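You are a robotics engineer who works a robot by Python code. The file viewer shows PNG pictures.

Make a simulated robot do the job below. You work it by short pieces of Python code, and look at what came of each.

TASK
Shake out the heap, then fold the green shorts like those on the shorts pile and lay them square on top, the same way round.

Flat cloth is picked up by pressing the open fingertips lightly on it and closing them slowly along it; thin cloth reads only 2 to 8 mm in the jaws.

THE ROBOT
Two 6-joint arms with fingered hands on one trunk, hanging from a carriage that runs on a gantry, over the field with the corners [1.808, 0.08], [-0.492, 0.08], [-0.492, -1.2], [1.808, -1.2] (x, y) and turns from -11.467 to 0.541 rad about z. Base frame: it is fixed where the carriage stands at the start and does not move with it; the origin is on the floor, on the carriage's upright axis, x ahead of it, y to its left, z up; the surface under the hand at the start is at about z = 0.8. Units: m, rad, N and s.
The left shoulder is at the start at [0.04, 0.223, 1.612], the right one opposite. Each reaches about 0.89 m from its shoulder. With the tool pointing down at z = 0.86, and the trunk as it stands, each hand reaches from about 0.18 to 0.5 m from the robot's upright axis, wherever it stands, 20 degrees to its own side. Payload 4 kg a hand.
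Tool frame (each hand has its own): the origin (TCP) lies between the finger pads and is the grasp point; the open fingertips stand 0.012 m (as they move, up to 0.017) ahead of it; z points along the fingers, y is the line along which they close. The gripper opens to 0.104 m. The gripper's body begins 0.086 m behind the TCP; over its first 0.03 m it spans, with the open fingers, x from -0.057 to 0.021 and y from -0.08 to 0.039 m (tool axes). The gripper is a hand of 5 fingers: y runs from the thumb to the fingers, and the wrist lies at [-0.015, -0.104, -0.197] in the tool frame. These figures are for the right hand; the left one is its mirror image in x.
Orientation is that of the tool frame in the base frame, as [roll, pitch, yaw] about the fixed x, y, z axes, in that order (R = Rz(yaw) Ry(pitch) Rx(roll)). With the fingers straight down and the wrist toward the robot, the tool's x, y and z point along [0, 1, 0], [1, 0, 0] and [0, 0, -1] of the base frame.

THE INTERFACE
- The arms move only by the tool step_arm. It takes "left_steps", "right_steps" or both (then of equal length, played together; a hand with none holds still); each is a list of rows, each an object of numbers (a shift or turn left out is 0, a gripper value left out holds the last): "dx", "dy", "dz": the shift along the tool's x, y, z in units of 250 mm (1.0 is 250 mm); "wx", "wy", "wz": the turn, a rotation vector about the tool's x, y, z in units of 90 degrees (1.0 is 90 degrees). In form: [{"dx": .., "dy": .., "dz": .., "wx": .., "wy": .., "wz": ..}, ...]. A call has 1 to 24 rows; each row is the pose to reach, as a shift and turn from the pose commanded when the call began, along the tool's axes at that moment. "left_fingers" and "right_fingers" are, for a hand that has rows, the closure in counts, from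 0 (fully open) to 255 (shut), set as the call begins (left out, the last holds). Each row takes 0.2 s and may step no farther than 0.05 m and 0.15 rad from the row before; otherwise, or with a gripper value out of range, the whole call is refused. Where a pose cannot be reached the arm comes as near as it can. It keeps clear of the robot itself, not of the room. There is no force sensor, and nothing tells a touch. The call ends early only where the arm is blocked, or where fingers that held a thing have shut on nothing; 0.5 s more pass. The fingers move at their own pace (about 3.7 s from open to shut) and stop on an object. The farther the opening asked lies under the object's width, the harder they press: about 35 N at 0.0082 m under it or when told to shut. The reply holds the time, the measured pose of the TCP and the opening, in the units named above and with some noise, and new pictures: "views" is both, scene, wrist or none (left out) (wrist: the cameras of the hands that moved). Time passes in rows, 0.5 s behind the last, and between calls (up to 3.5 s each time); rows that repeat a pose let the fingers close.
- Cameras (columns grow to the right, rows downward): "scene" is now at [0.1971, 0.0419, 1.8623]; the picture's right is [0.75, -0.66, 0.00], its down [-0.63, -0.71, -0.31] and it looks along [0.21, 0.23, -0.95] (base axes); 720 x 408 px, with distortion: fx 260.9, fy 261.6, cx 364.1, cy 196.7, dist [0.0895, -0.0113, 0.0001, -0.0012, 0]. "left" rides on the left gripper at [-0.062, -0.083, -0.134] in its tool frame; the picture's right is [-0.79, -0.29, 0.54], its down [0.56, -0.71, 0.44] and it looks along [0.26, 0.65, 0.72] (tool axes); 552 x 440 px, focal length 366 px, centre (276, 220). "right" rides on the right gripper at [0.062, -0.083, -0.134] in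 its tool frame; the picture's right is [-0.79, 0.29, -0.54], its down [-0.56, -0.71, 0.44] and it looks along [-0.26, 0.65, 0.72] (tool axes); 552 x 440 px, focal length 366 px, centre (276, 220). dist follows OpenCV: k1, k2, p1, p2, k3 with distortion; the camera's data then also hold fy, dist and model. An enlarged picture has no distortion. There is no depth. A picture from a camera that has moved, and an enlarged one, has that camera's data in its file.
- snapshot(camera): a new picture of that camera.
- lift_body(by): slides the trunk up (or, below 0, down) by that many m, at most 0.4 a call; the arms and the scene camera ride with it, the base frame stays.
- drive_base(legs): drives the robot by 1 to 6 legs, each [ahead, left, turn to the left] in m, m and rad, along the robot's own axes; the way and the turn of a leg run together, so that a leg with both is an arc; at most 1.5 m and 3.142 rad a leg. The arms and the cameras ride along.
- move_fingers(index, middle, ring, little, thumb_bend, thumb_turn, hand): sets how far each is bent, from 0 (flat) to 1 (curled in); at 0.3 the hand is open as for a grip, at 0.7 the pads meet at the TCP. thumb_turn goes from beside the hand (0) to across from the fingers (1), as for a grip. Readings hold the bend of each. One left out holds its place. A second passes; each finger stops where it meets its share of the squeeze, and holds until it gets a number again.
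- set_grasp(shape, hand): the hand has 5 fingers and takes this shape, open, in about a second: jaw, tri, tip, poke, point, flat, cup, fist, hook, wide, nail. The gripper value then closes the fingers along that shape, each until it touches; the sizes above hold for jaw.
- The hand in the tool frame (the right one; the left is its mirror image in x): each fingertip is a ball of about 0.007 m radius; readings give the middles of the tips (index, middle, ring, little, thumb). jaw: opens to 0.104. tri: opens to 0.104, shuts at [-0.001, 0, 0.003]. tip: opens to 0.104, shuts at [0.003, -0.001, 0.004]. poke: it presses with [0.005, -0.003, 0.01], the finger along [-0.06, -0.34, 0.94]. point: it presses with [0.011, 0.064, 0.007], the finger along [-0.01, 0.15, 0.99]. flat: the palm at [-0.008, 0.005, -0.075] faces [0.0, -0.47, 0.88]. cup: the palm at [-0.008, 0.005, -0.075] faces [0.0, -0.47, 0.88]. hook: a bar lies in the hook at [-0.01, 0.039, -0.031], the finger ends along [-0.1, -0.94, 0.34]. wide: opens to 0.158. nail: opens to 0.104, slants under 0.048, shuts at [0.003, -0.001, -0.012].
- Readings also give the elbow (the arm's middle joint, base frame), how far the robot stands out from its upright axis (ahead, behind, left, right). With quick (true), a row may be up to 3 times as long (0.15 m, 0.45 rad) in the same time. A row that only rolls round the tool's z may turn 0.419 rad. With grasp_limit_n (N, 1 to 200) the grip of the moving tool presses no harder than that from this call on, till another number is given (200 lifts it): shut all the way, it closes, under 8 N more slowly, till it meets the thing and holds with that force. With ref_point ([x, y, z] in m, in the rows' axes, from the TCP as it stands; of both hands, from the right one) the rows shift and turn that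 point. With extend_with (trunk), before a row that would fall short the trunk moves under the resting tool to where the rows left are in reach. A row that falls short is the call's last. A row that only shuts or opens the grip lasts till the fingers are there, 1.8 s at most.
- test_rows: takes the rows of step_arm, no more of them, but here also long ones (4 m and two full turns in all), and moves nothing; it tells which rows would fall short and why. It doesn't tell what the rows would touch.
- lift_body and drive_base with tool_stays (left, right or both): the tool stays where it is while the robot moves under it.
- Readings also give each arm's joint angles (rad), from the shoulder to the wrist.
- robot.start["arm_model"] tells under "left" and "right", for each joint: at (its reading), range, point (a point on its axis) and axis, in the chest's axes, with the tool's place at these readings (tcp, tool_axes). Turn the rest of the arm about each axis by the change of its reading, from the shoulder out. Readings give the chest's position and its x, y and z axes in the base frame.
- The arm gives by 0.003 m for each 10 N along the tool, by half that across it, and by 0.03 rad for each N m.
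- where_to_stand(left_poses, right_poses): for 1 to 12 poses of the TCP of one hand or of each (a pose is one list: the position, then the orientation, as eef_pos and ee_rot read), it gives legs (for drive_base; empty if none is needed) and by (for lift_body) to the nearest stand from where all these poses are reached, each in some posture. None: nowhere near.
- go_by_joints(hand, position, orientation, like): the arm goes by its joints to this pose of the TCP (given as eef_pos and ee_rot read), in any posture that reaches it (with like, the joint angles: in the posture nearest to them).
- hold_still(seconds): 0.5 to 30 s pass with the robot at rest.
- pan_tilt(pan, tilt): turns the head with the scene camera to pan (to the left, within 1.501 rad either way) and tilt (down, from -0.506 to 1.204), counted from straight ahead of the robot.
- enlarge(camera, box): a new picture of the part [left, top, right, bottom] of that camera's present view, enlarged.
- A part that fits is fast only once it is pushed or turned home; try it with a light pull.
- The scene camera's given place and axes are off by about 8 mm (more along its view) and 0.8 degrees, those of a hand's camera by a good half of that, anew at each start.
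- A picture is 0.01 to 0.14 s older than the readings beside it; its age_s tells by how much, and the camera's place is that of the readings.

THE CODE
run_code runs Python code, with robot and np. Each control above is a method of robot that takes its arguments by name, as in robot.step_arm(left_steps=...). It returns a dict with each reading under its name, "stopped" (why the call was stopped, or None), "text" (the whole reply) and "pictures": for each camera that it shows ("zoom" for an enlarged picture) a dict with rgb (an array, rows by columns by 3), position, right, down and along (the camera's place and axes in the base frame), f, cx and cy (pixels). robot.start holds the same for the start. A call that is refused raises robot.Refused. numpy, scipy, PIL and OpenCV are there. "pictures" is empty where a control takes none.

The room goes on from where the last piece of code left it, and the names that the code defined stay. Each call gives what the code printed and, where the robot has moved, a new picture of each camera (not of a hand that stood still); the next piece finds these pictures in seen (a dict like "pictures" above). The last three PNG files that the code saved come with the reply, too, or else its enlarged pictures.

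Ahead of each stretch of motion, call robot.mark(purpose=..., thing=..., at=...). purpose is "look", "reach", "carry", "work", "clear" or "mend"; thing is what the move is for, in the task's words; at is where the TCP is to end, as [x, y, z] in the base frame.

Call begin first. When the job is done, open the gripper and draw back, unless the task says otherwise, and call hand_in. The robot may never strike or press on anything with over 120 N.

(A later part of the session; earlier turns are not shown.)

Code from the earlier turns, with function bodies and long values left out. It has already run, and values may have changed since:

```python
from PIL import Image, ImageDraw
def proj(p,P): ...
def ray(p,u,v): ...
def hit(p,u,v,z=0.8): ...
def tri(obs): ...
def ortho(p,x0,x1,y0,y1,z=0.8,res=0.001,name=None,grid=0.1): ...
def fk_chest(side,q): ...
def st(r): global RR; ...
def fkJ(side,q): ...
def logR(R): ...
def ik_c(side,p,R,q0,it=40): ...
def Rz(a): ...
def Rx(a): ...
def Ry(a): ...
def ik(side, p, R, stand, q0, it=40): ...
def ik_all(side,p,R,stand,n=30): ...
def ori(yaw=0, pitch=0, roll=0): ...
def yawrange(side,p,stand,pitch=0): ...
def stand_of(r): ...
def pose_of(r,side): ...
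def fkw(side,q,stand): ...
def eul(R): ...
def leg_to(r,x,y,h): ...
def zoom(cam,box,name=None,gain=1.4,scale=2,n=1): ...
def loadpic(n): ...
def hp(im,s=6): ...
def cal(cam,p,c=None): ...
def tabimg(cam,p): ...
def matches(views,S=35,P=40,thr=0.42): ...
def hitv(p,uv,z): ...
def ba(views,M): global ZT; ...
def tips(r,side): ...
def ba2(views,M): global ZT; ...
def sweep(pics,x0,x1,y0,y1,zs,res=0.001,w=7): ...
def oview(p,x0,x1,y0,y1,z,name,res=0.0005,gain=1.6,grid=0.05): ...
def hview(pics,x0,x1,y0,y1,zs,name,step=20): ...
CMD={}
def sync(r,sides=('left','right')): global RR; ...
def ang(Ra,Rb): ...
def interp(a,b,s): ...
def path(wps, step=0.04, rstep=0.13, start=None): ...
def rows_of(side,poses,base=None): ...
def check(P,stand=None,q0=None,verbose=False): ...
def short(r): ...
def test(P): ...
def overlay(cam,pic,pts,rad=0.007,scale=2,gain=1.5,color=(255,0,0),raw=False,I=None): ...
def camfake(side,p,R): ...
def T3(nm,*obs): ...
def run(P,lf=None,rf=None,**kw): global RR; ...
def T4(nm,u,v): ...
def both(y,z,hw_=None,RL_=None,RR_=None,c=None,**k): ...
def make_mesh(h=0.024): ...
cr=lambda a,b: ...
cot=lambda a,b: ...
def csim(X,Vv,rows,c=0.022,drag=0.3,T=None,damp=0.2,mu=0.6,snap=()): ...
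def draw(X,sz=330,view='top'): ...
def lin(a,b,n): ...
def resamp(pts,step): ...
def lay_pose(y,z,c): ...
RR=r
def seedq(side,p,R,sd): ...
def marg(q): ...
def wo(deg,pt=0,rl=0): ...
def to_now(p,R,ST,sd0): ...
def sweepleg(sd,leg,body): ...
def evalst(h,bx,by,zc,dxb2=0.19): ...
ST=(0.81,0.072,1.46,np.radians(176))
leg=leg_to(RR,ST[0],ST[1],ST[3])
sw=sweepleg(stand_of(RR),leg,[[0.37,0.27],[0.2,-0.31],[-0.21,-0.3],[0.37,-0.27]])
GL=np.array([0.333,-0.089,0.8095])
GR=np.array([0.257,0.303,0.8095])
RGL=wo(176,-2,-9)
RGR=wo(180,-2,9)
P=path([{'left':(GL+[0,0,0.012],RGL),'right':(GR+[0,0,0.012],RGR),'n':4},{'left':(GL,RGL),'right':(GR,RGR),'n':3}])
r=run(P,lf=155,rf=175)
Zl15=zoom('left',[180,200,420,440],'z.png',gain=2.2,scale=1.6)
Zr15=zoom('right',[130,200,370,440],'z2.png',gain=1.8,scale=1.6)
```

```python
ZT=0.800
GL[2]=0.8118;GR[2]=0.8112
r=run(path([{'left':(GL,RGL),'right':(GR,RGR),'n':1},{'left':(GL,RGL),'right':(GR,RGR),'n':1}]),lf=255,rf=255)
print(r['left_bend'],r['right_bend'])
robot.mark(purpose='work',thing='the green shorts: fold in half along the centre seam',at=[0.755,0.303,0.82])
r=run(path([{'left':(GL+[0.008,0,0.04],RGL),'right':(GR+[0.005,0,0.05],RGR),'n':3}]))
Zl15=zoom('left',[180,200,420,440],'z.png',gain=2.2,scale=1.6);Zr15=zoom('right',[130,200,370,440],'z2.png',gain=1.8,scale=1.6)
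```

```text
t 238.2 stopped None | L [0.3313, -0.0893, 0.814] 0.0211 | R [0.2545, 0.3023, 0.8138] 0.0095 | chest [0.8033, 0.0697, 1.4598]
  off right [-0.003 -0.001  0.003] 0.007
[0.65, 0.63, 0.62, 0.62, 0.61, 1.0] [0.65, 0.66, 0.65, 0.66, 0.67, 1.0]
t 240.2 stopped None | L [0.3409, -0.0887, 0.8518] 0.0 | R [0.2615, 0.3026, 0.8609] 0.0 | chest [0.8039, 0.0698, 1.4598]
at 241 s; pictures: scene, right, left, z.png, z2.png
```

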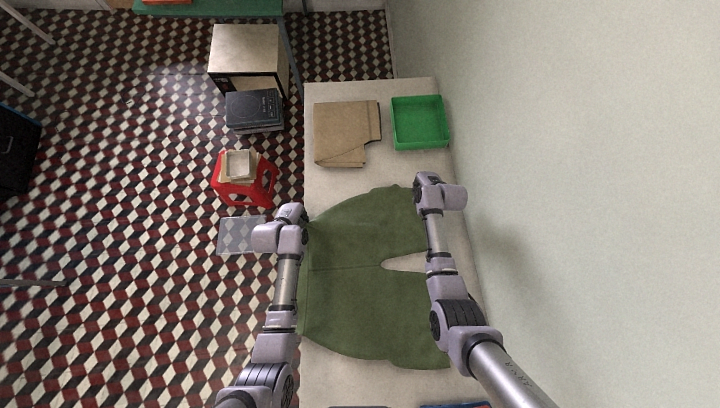

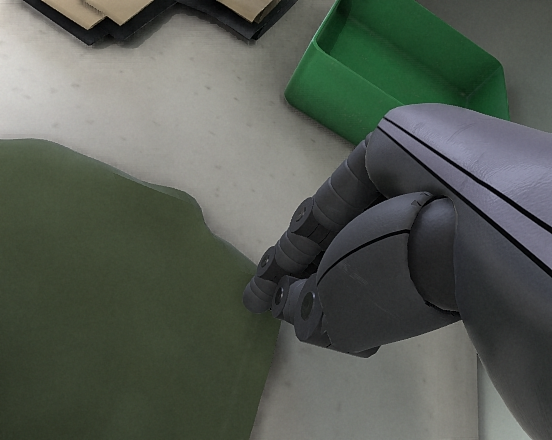

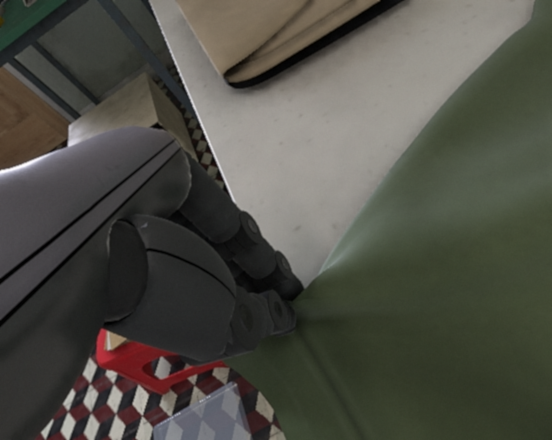

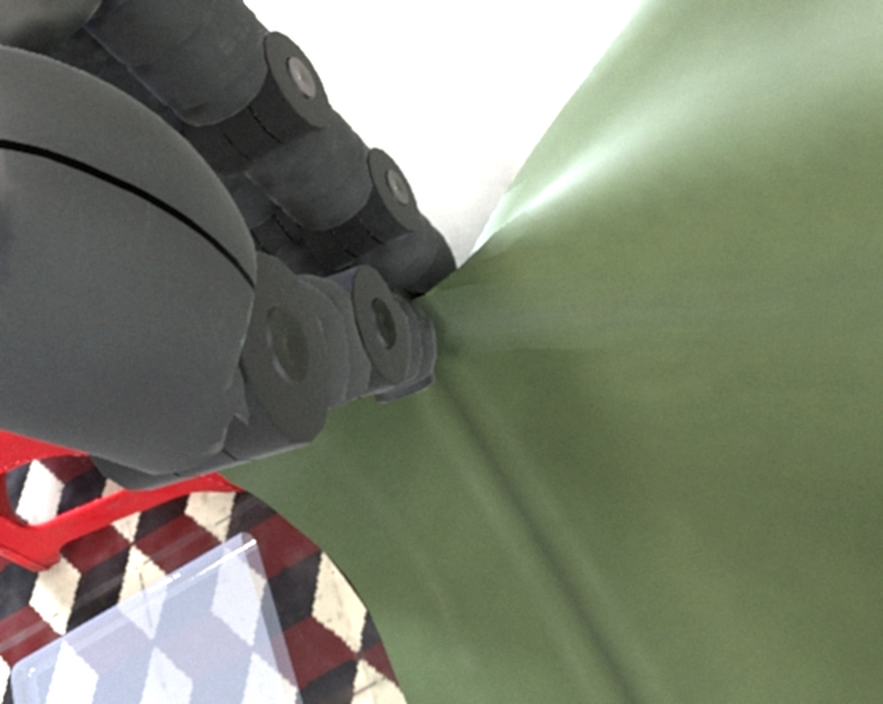

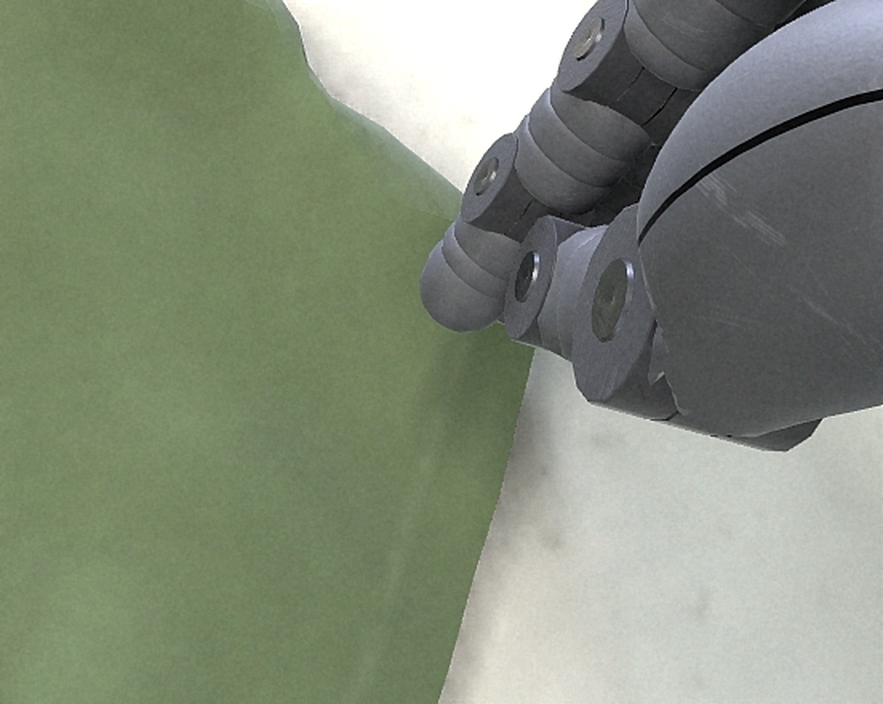

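```python
print(RR['left_bend'],RR['right_bend'],RR['left_fingertips'],RR['right_fingertips'])
Zs=zoom('scene',[280,165,470,275],'z.png',gain=1.6,n=2)
Zl=zoom('left',[400,0,552,120],'z2.png',gain=2,scale=1.5)
Zr=zoom('right',[0,100,330,440],'z3.png',gain=1.8,scale=2)
```

```text
[0.69, 0.7, 0.72, 0.72, 0.71, 1.0] [0.74, 0.63, 0.72, 0.72, 0.7, 1.0] [[-0.0056, 0.0045, 0.0036], [0.0095, 0.005, 0.0047], [0.0265, 0.0002, 0.0016], [0.0426, 0.0003, -0.0127], [0.0028, -0.0061, 0.0027]] [[0.0052, -0.0066, -0.0001], [-0.0101, 0.0117, 0.0077], [-0.0264, 0.0002, 0.0008], [-0.0429, 0.001, -0.0117], [-0.0063, 0.0088, -0.0015]]
at 241 s; pictures: z.png, z2.png, z3.png
```

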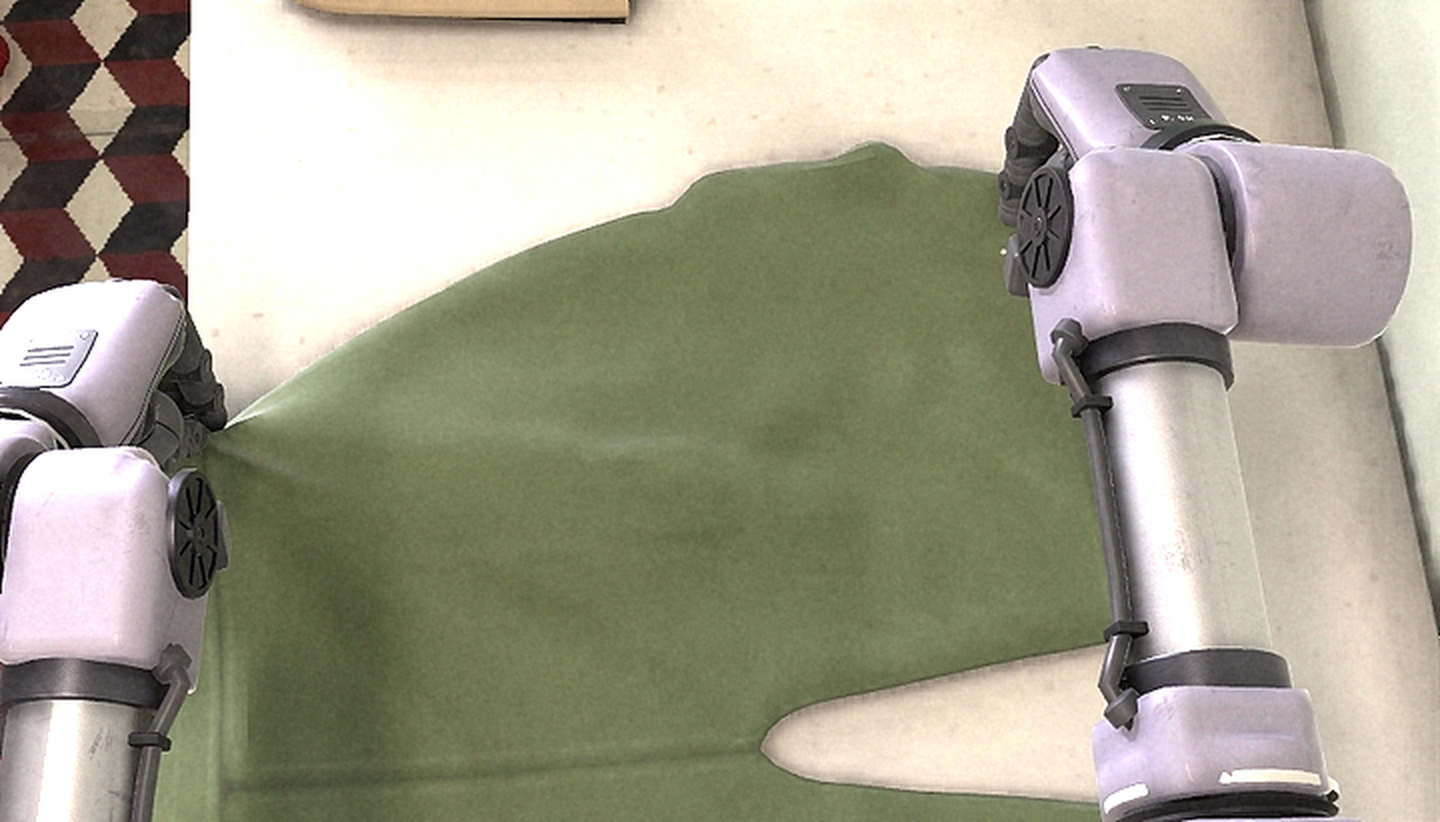

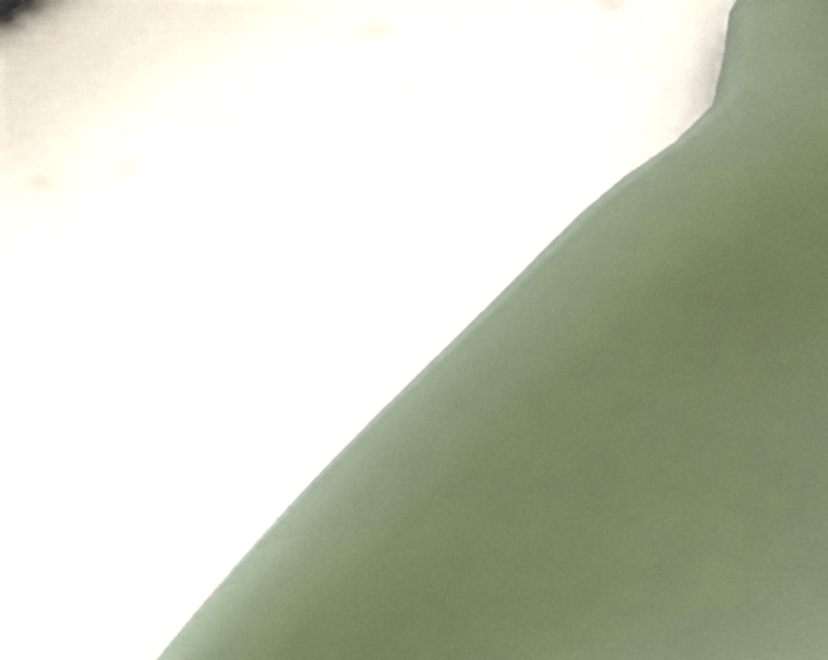

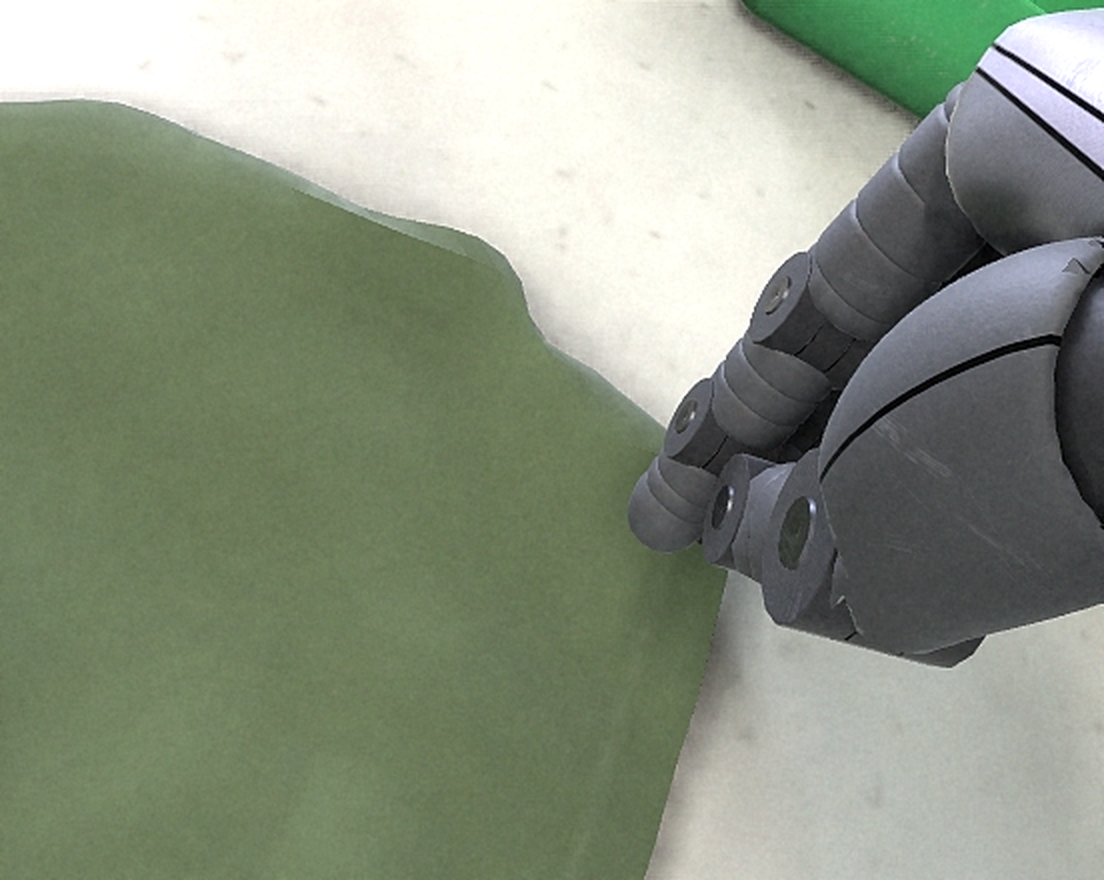

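```python
robot.mark(purpose='mend',thing='left hem corner of the green shorts: pinch again',at=[0.245,0.305,0.811])
r=run(path([{'right':(CMD['right'][0]+[-0.012,0.003,-0.005],None),'n':3}]),rf=140)
Zr=zoom('right',[60,150,350,440],'z.png',gain=1.8,n=2)
oview(cal('right',Zr),0.15,0.36,0.18,0.39,0.804,'o.png',res=0.00025,grid=0.02,gain=1.8)
print(r['right_fingertips'])
```

```text
t 242.4 stopped None | L [0.3409, -0.0895, 0.8516] 0.0 | R [0.2492, 0.305, 0.857] 0.0451 | chest [0.804, 0.0697, 1.4598]
[[0.0084, 0.0318, 0.0054], [-0.0098, 0.032, 0.005], [-0.0287, 0.0295, 0.0004], [-0.0507, 0.0312, -0.0111], [-0.0029, -0.0325, 0.0033]]
at 242 s; pictures: scene, right, z.png, o.png
```

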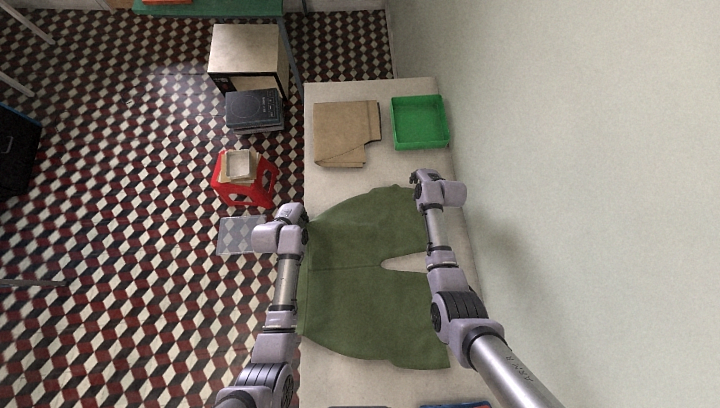

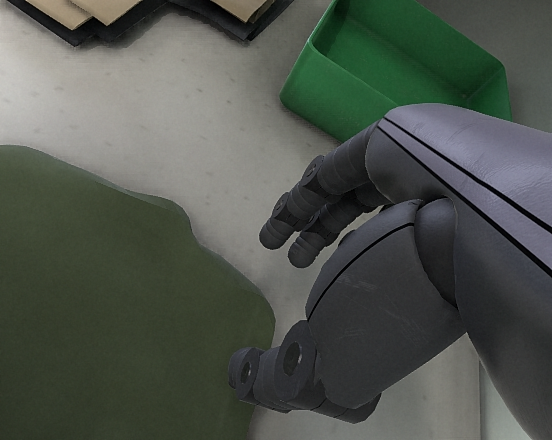

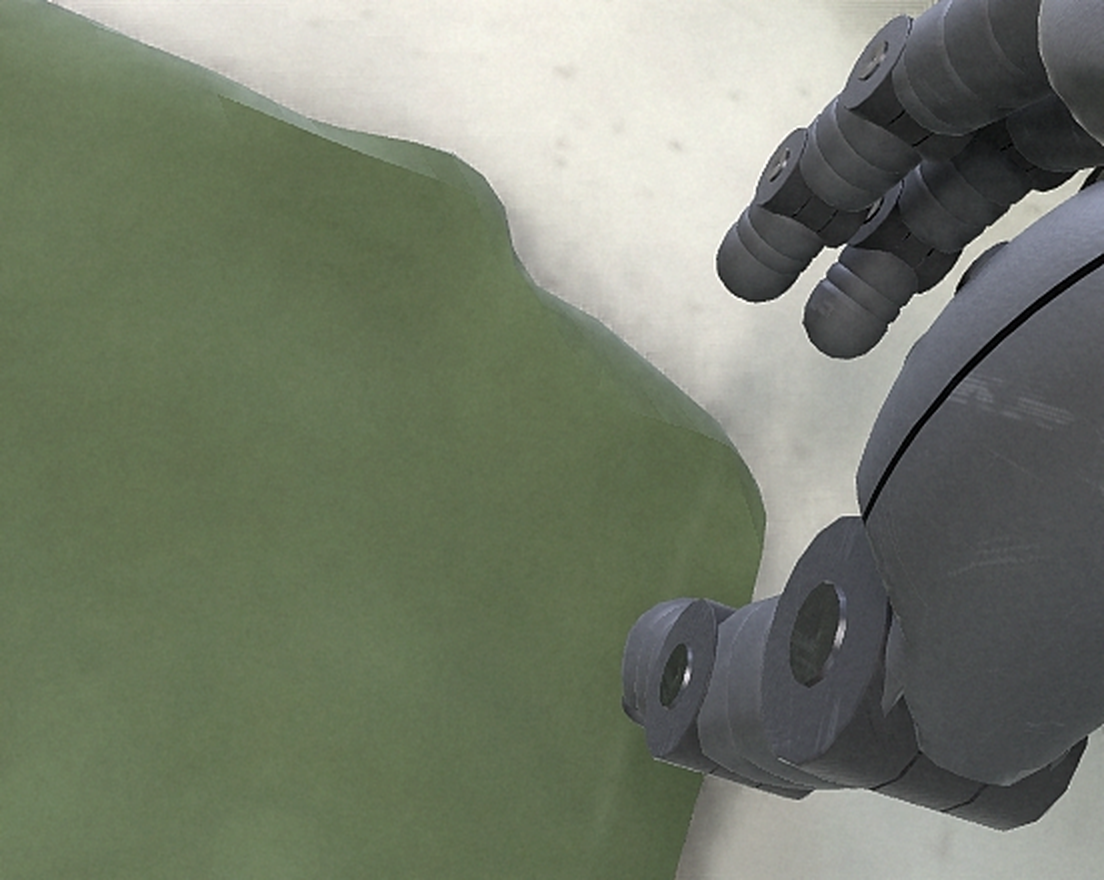

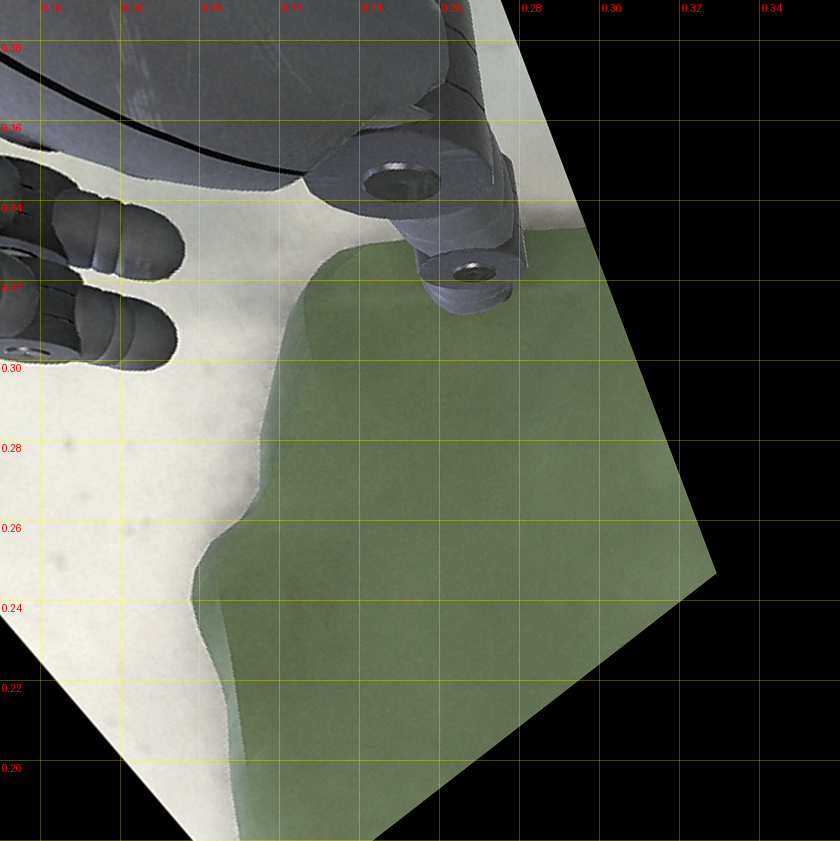

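```python
GR=np.array([0.238,0.298,0.8122]);RGR=wo(178,-2,8)
P=path([{'right':(GR+[0,0,0.012],RGR),'n':3},{'right':(GR,RGR),'n':2}]);check(P);r=run(P)
r=run(path([{'right':(GR,RGR),'n':1}]),rf=255);print(r['right_bend'],r['right_fingertips'])
if r['right_grip_width']>0.009:
    r=run(path([{'right':(GR+[0,0,0.002],RGR),'n':3}]),rf=255)
r=run(path([{'right':(GR+[0.008,0,0.045],RGR),'n':3}]));print(r['right_bend'],r['right_fingertips'])
Zr=zoom('right',[130,180,390,440],'z.png',gain=1.8,scale=1.8)
```

```text
right 5 rows; bad [] maxjump 0.09 margin 0.10 end [ 0.425 -0.088  0.     0.769  0.083 -0.584 -0.031]
t 243.9 stopped None | L [0.3406, -0.0895, 0.8517] 0.0 | R [0.2365, 0.2975, 0.8142] 0.0478 | chest [0.8038, 0.0697, 1.4599]
t 246.9 stopped None | L [0.3403, -0.0895, 0.8518] 0.0 | R [0.2358, 0.2972, 0.8144] 0.0 | chest [0.8037, 0.0697, 1.4598]
  off right [-0.002 -0.001  0.002] 0.005
[0.71, 0.71, 0.72, 0.72, 0.67, 1.0] [[0.0062, 0.0033, 0.0042], [-0.0097, 0.0009, 0.0032], [-0.0258, 0.0006, 0.0], [-0.043, 0.0015, -0.0119], [0.0001, -0.0101, 0.0012]]
t 248.0 stopped None | L [0.3406, -0.0897, 0.8518] 0.0 | R [0.2458, 0.2969, 0.8579] 0.0 | chest [0.8039, 0.0697, 1.4598]
[0.7, 0.71, 0.72, 0.72, 0.69, 1.0] [[0.0057, 0.0021, 0.0039], [-0.0098, 0.0008, 0.005], [-0.0258, 0.0006, 0.0], [-0.043, 0.0015, -0.0119], [-0.0011, -0.008, 0.0016]]
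at 248 s; pictures: scene, right, z.png
```

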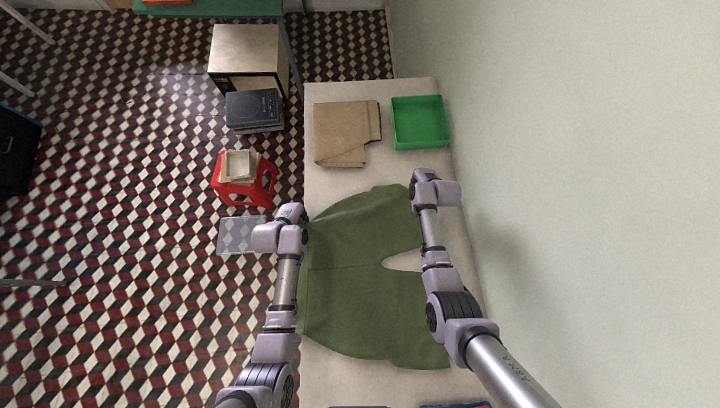

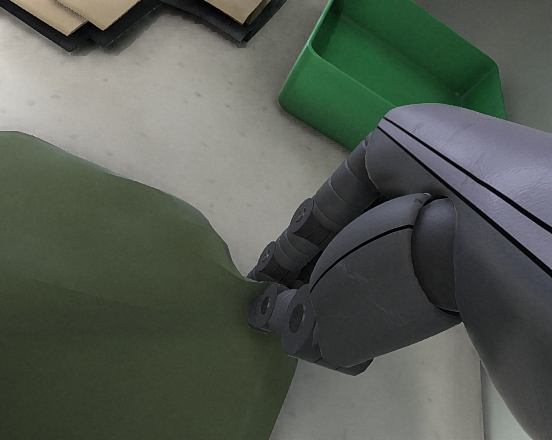

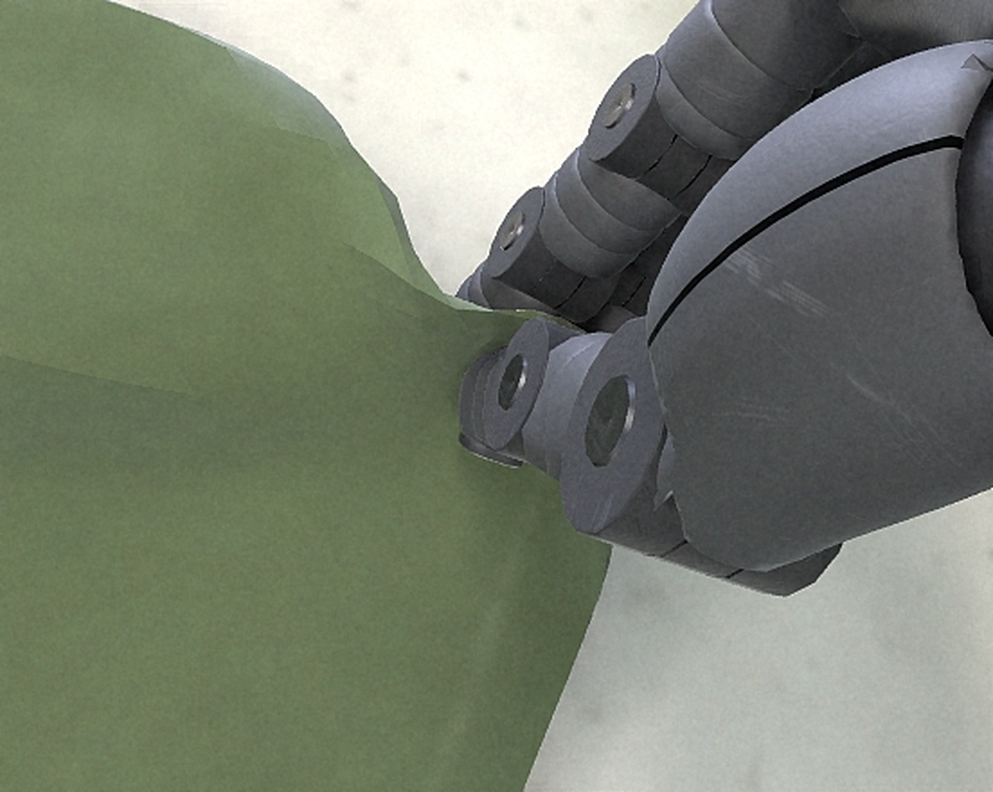

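```python
Zs=zoom('scene',[280,170,470,380],n=2)
oview(cal('scene',Zs),0.15,0.85,-0.16,0.42,0.804,'o.png',res=0.0007,gain=1.4)
def arcpose(x,x0,x1,h,z0=0.82):
    s=np.clip((x-x0)/(x1-x0),0,1);return z0+h*np.sqrt(max(0,1-(2*s-1)**2))
W=[]
for xl,zl,xr,zr,pt,rl in [(0.365,0.885,0.285,0.925,2,13),(0.395,0.915,0.345,0.985,5,17),(0.425,0.93,0.415,1.02,8,20)]:
    W.append({'left':([xl,-0.089,zl],wo(174,pt,-rl)),'right':([xr,0.298,zr],wo(181,pt,rl)),'step':0.03})
P=path(W);q=check(P)
```

```text
left 9 rows; bad [] maxjump 0.08 margin 0.07 end [-0.411 -0.039  0.     2.037  0.381 -0.865 -0.101]
right 9 rows; bad [] maxjump 0.17 margin 0.10 end [-0.278  0.06   0.     2.216  0.405 -1.154  0.036]
at 253 s; pictures: o.png
```

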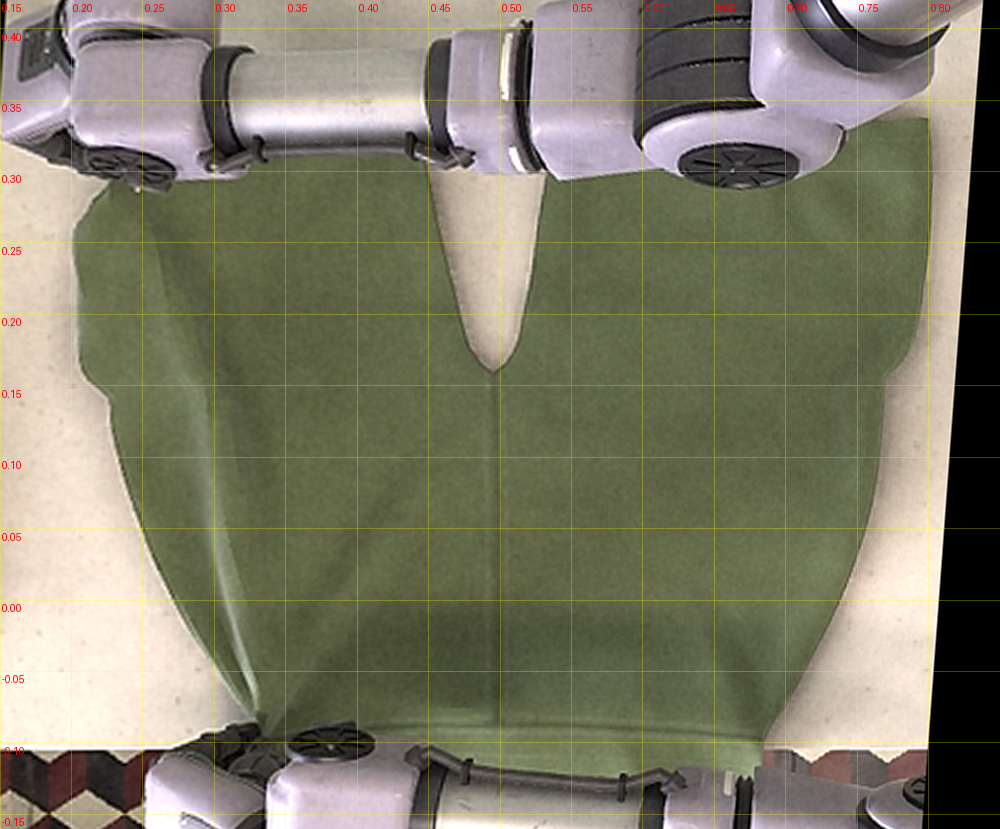

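```python
robot.mark(purpose='work',thing='the green shorts: fold in half along the centre seam',at=[0.735,0.298,0.825])
r=run(P)
sd=stand_of(RR)
r=robot.drive_base(legs=[leg_to(RR,sd[0]+0.15,sd[1]-0.003,sd[3])]);sync(r);short(r)
W=[]
for xl,zl,xr,zr,pt,rl in [(0.600,0.905,0.63,0.98,12,18),(0.622,0.878,0.682,0.925,18,15),(0.634,0.855,0.715,0.875,22,12)]:
    W.append({'left':([xl,-0.089,zl],wo(175,pt,-rl)),'right':([xr,0.298,zr],wo(183,pt,rl)),'step':0.03})
P=path(W);check(P);r=run(P)
Zs=zoom('scene',[280,180,470,350],'z.png',n=2,gain=1.6)
oview(cal('scene',Zs),0.35,0.9,-0.16,0.42,0.81,'o.png',res=0.0007,gain=1.4)
```

```text
t 255.2 stopped None | L [0.4241, -0.0885, 0.9304] 0.0 | R [0.4146, 0.2977, 1.0205] 0.0 | chest [0.8037, 0.0697, 1.4598]
t 256.9 stopped None | L [0.5732, -0.092, 0.9301] 0.0 | R [0.5632, 0.2941, 1.0197] 0.0 | chest [0.9524, 0.0664, 1.4598]
left 8 rows; bad [] maxjump 0.13 margin 0.08 end [-0.601 -0.107  0.     1.85   0.692 -0.295 -0.66 ]
right 8 rows; bad [] maxjump 0.23 margin 0.26 end [-0.755  0.108  0.     1.985  0.971 -0.303 -0.777]
t 259.3 stopped None | L [0.6343, -0.0888, 0.8549] 0.0 | R [0.7157, 0.2985, 0.8751] 0.0 | chest [0.9526, 0.0664, 1.4598]
at 260 s; pictures: scene, right, left, z.png, o.png
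```

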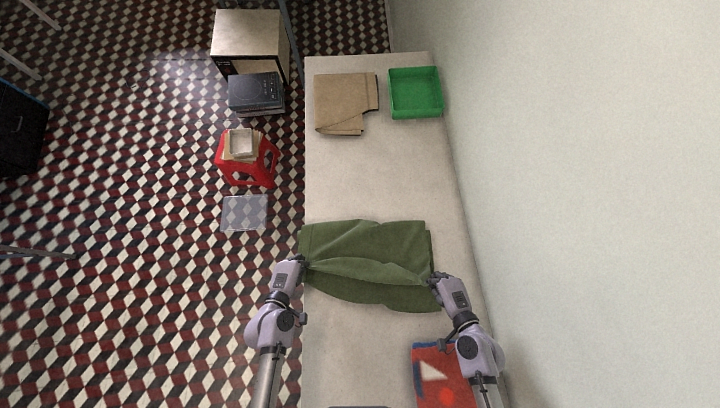

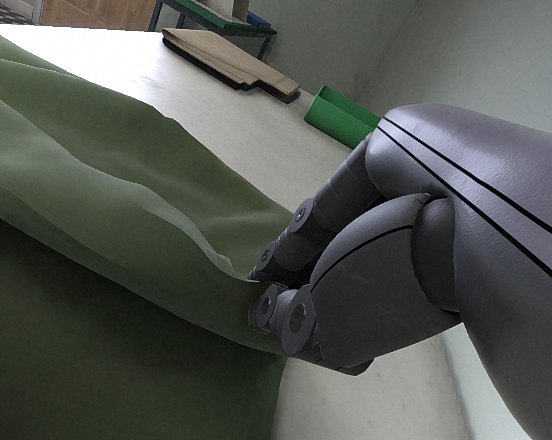

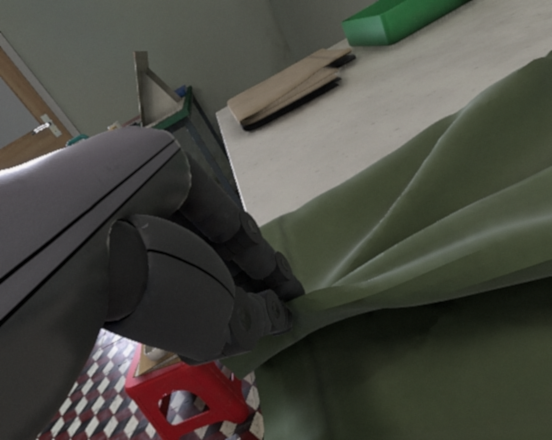

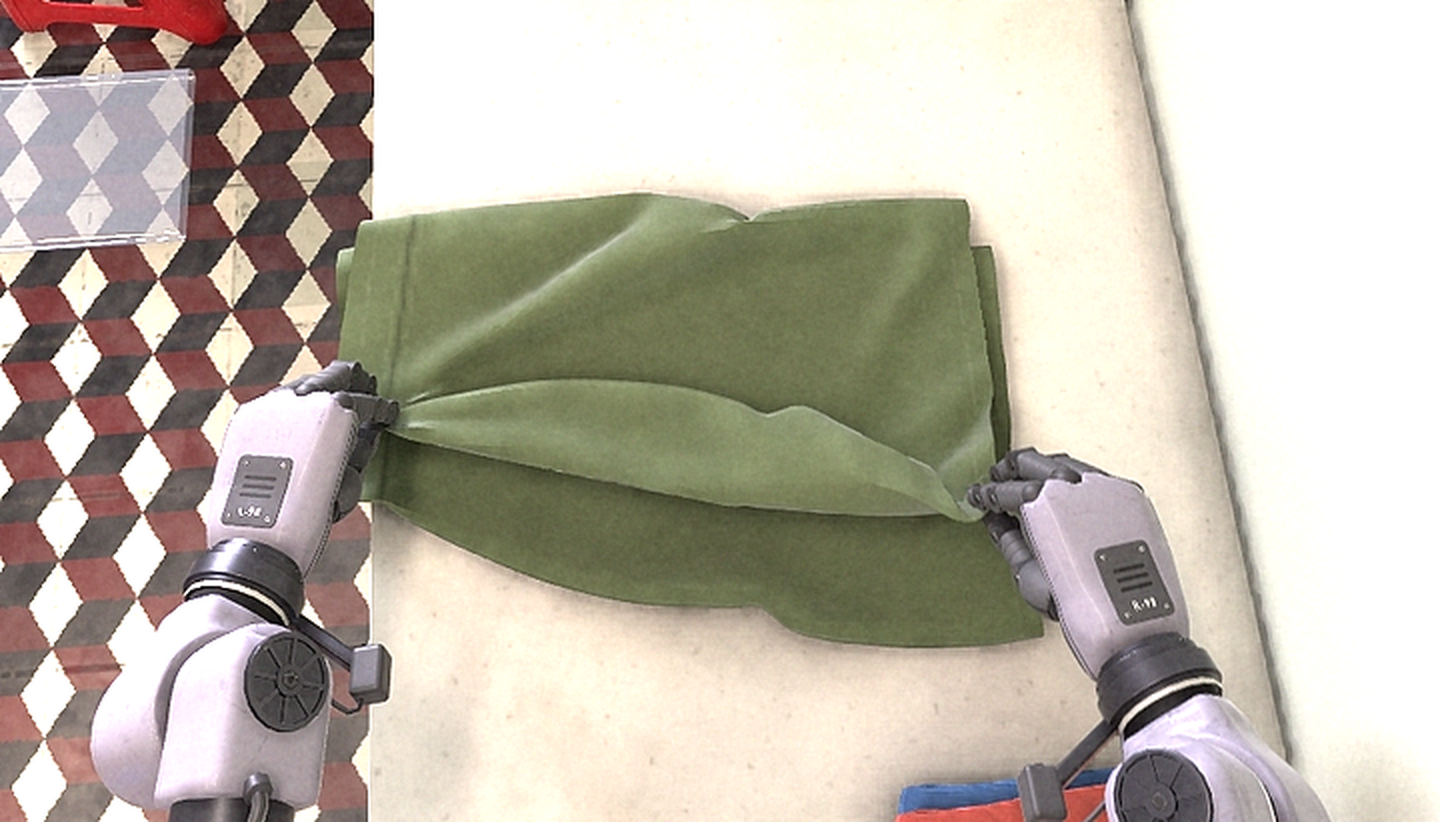

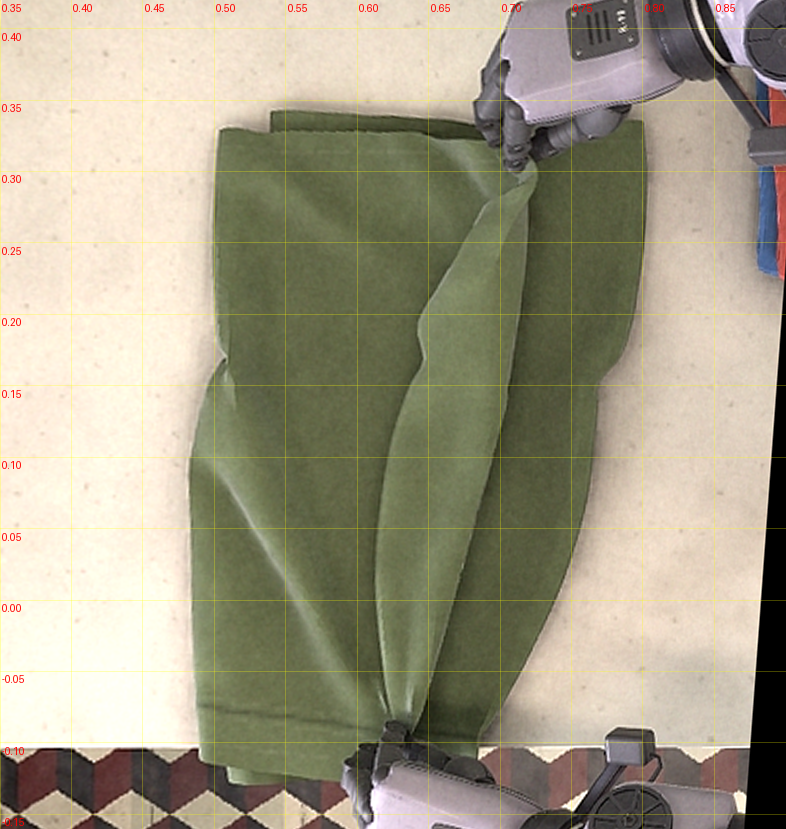

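```python
W=[]
for xl,zl,xr,zr,pt,rl in [(0.646,0.842,0.738,0.85,26,12),(0.654,0.83,0.752,0.832,28,12)]:
    W.append({'left':([xl,-0.089,zl],wo(173,pt,-rl)),'right':([xr,0.305,zr],wo(185,pt,rl)),'step':0.014})
P=path(W);check(P);r=run(P)
Zs=zoom('scene',[280,200,470,340],'z.png',n=2,gain=1.6)
oview(cal('scene',Zs),0.4,0.9,-0.16,0.42,0.81,'o.png',res=0.0007,gain=1.4)
```

```text
left 5 rows; bad [] maxjump 0.27 margin 0.11 end [-0.615  0.057  0.     1.757  1.628 -0.202 -1.466]
right 5 rows; bad [] maxjump 0.44 margin 0.34 end [-0.728  0.353  0.     1.665  2.519 -0.339 -2.143]
t 261.3 stopped None | L [0.6538, -0.0885, 0.83] 0.0 | R [0.7513, 0.3056, 0.8323] 0.0 | chest [0.9526, 0.0664, 1.4599]
at 262 s; pictures: scene, right, left, z.png, o.png
```

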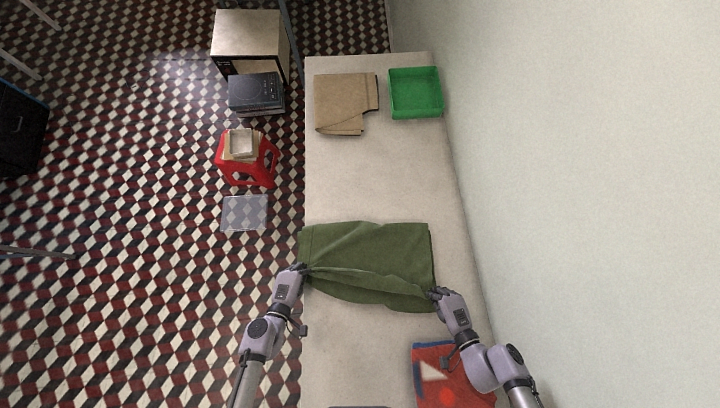

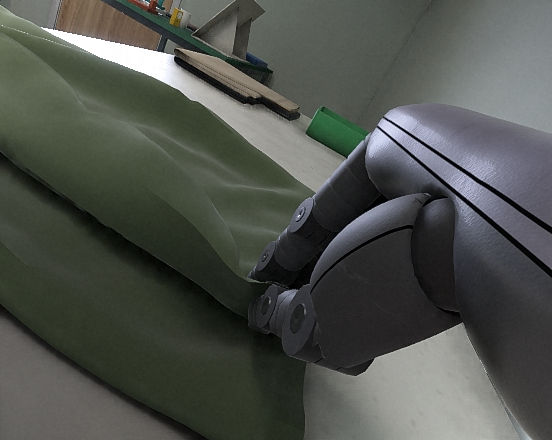

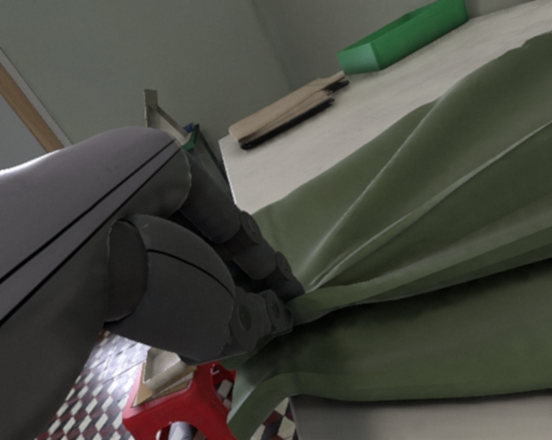

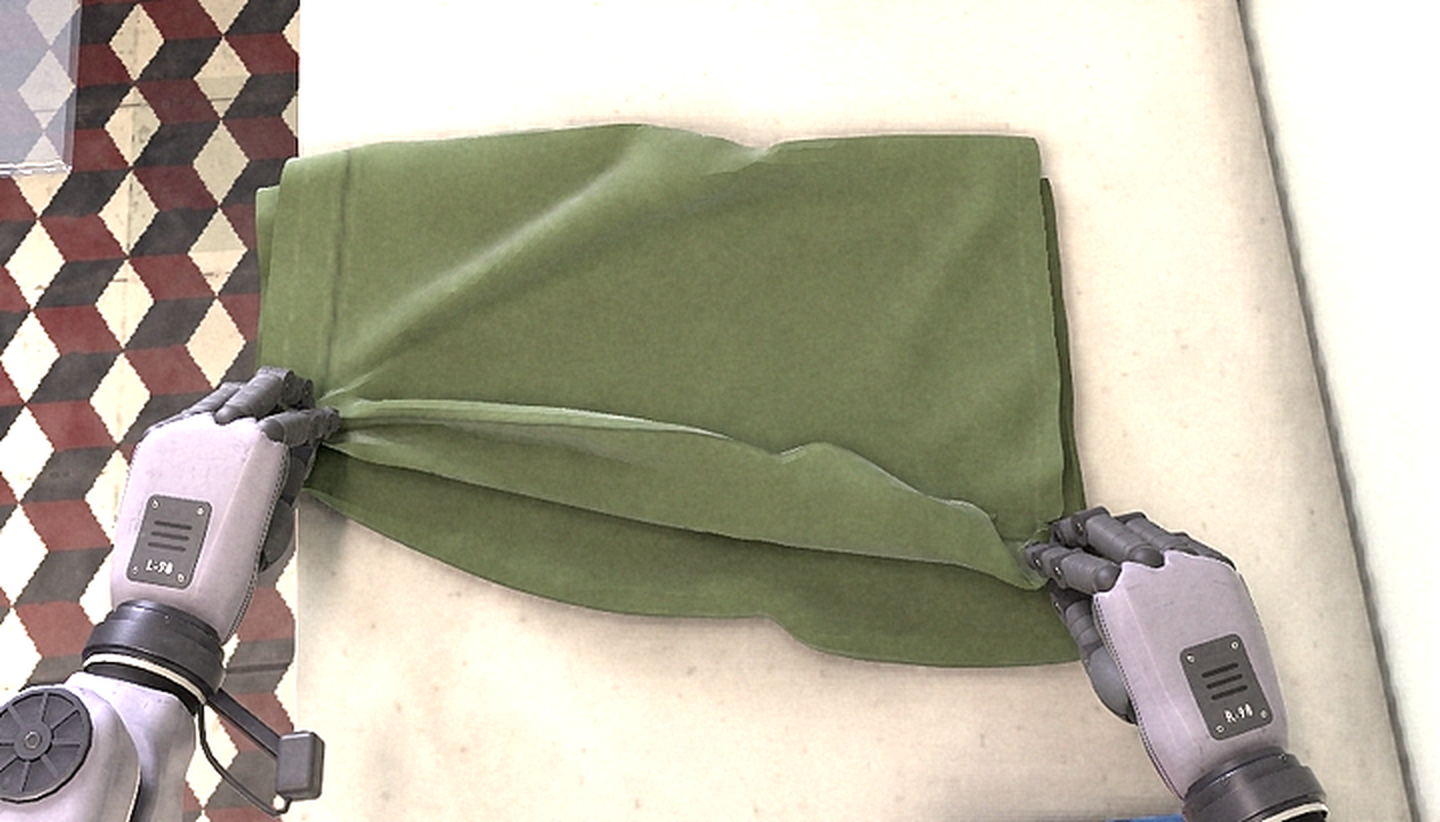

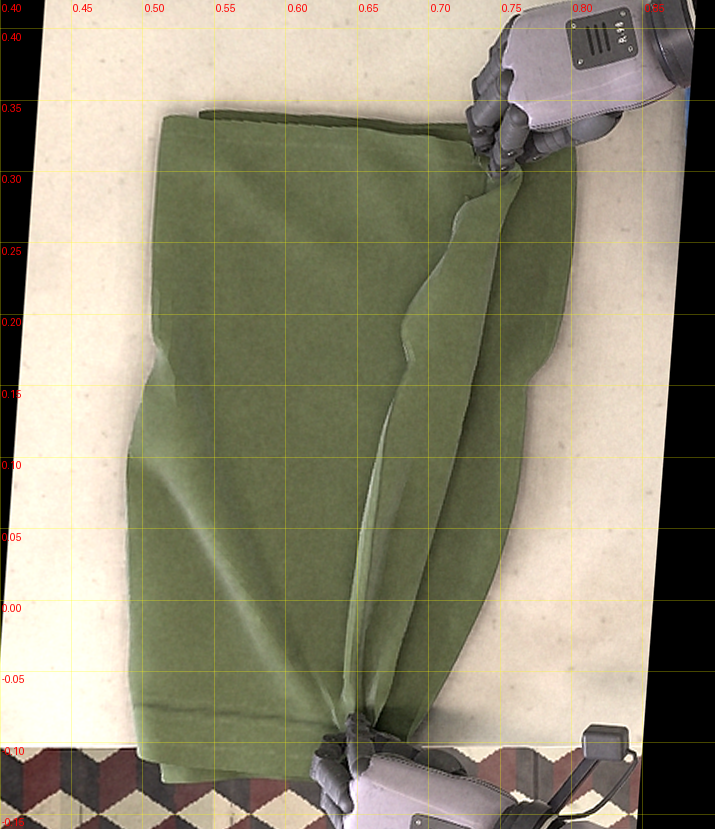

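```python
P=path([{'left':([0.655,-0.090,0.827],wo(173,22,-12)),'right':([0.764,0.311,0.828],wo(185,22,12)),'n':3}]);check(P);r=run(P)
robot.mark(purpose='clear',thing='the green shorts, folded in half',at=[0.80,0.30,0.90])
r=run(path([{'left':CMD['left'],'right':CMD['right'],'n':1}]),lf=165,rf=165)
Zs=zoom('scene',[280,200,470,340],'z.png',n=1,gain=1.6)
```

```text
left 3 rows; bad [] maxjump 0.25 margin 0.14 end [-0.608 -0.047  0.     1.781  0.974 -0.259 -0.905]
right 3 rows; bad [] maxjump 0.30 margin 0.38 end [-0.773  0.296  0.     1.81   1.834 -0.234 -1.502]
t 262.6 stopped None | L [0.6543, -0.0897, 0.8274] 0.0 | R [0.7631, 0.3099, 0.8285] 0.0 | chest [0.9525, 0.0662, 1.4598]
t 264.0 stopped None | L [0.6546, -0.09, 0.8272] 0.0374 | R [0.764, 0.3107, 0.8283] 0.0376 | chest [0.9527, 0.0664, 1.4598]
at 264 s; pictures: scene, right, left, z.png
```

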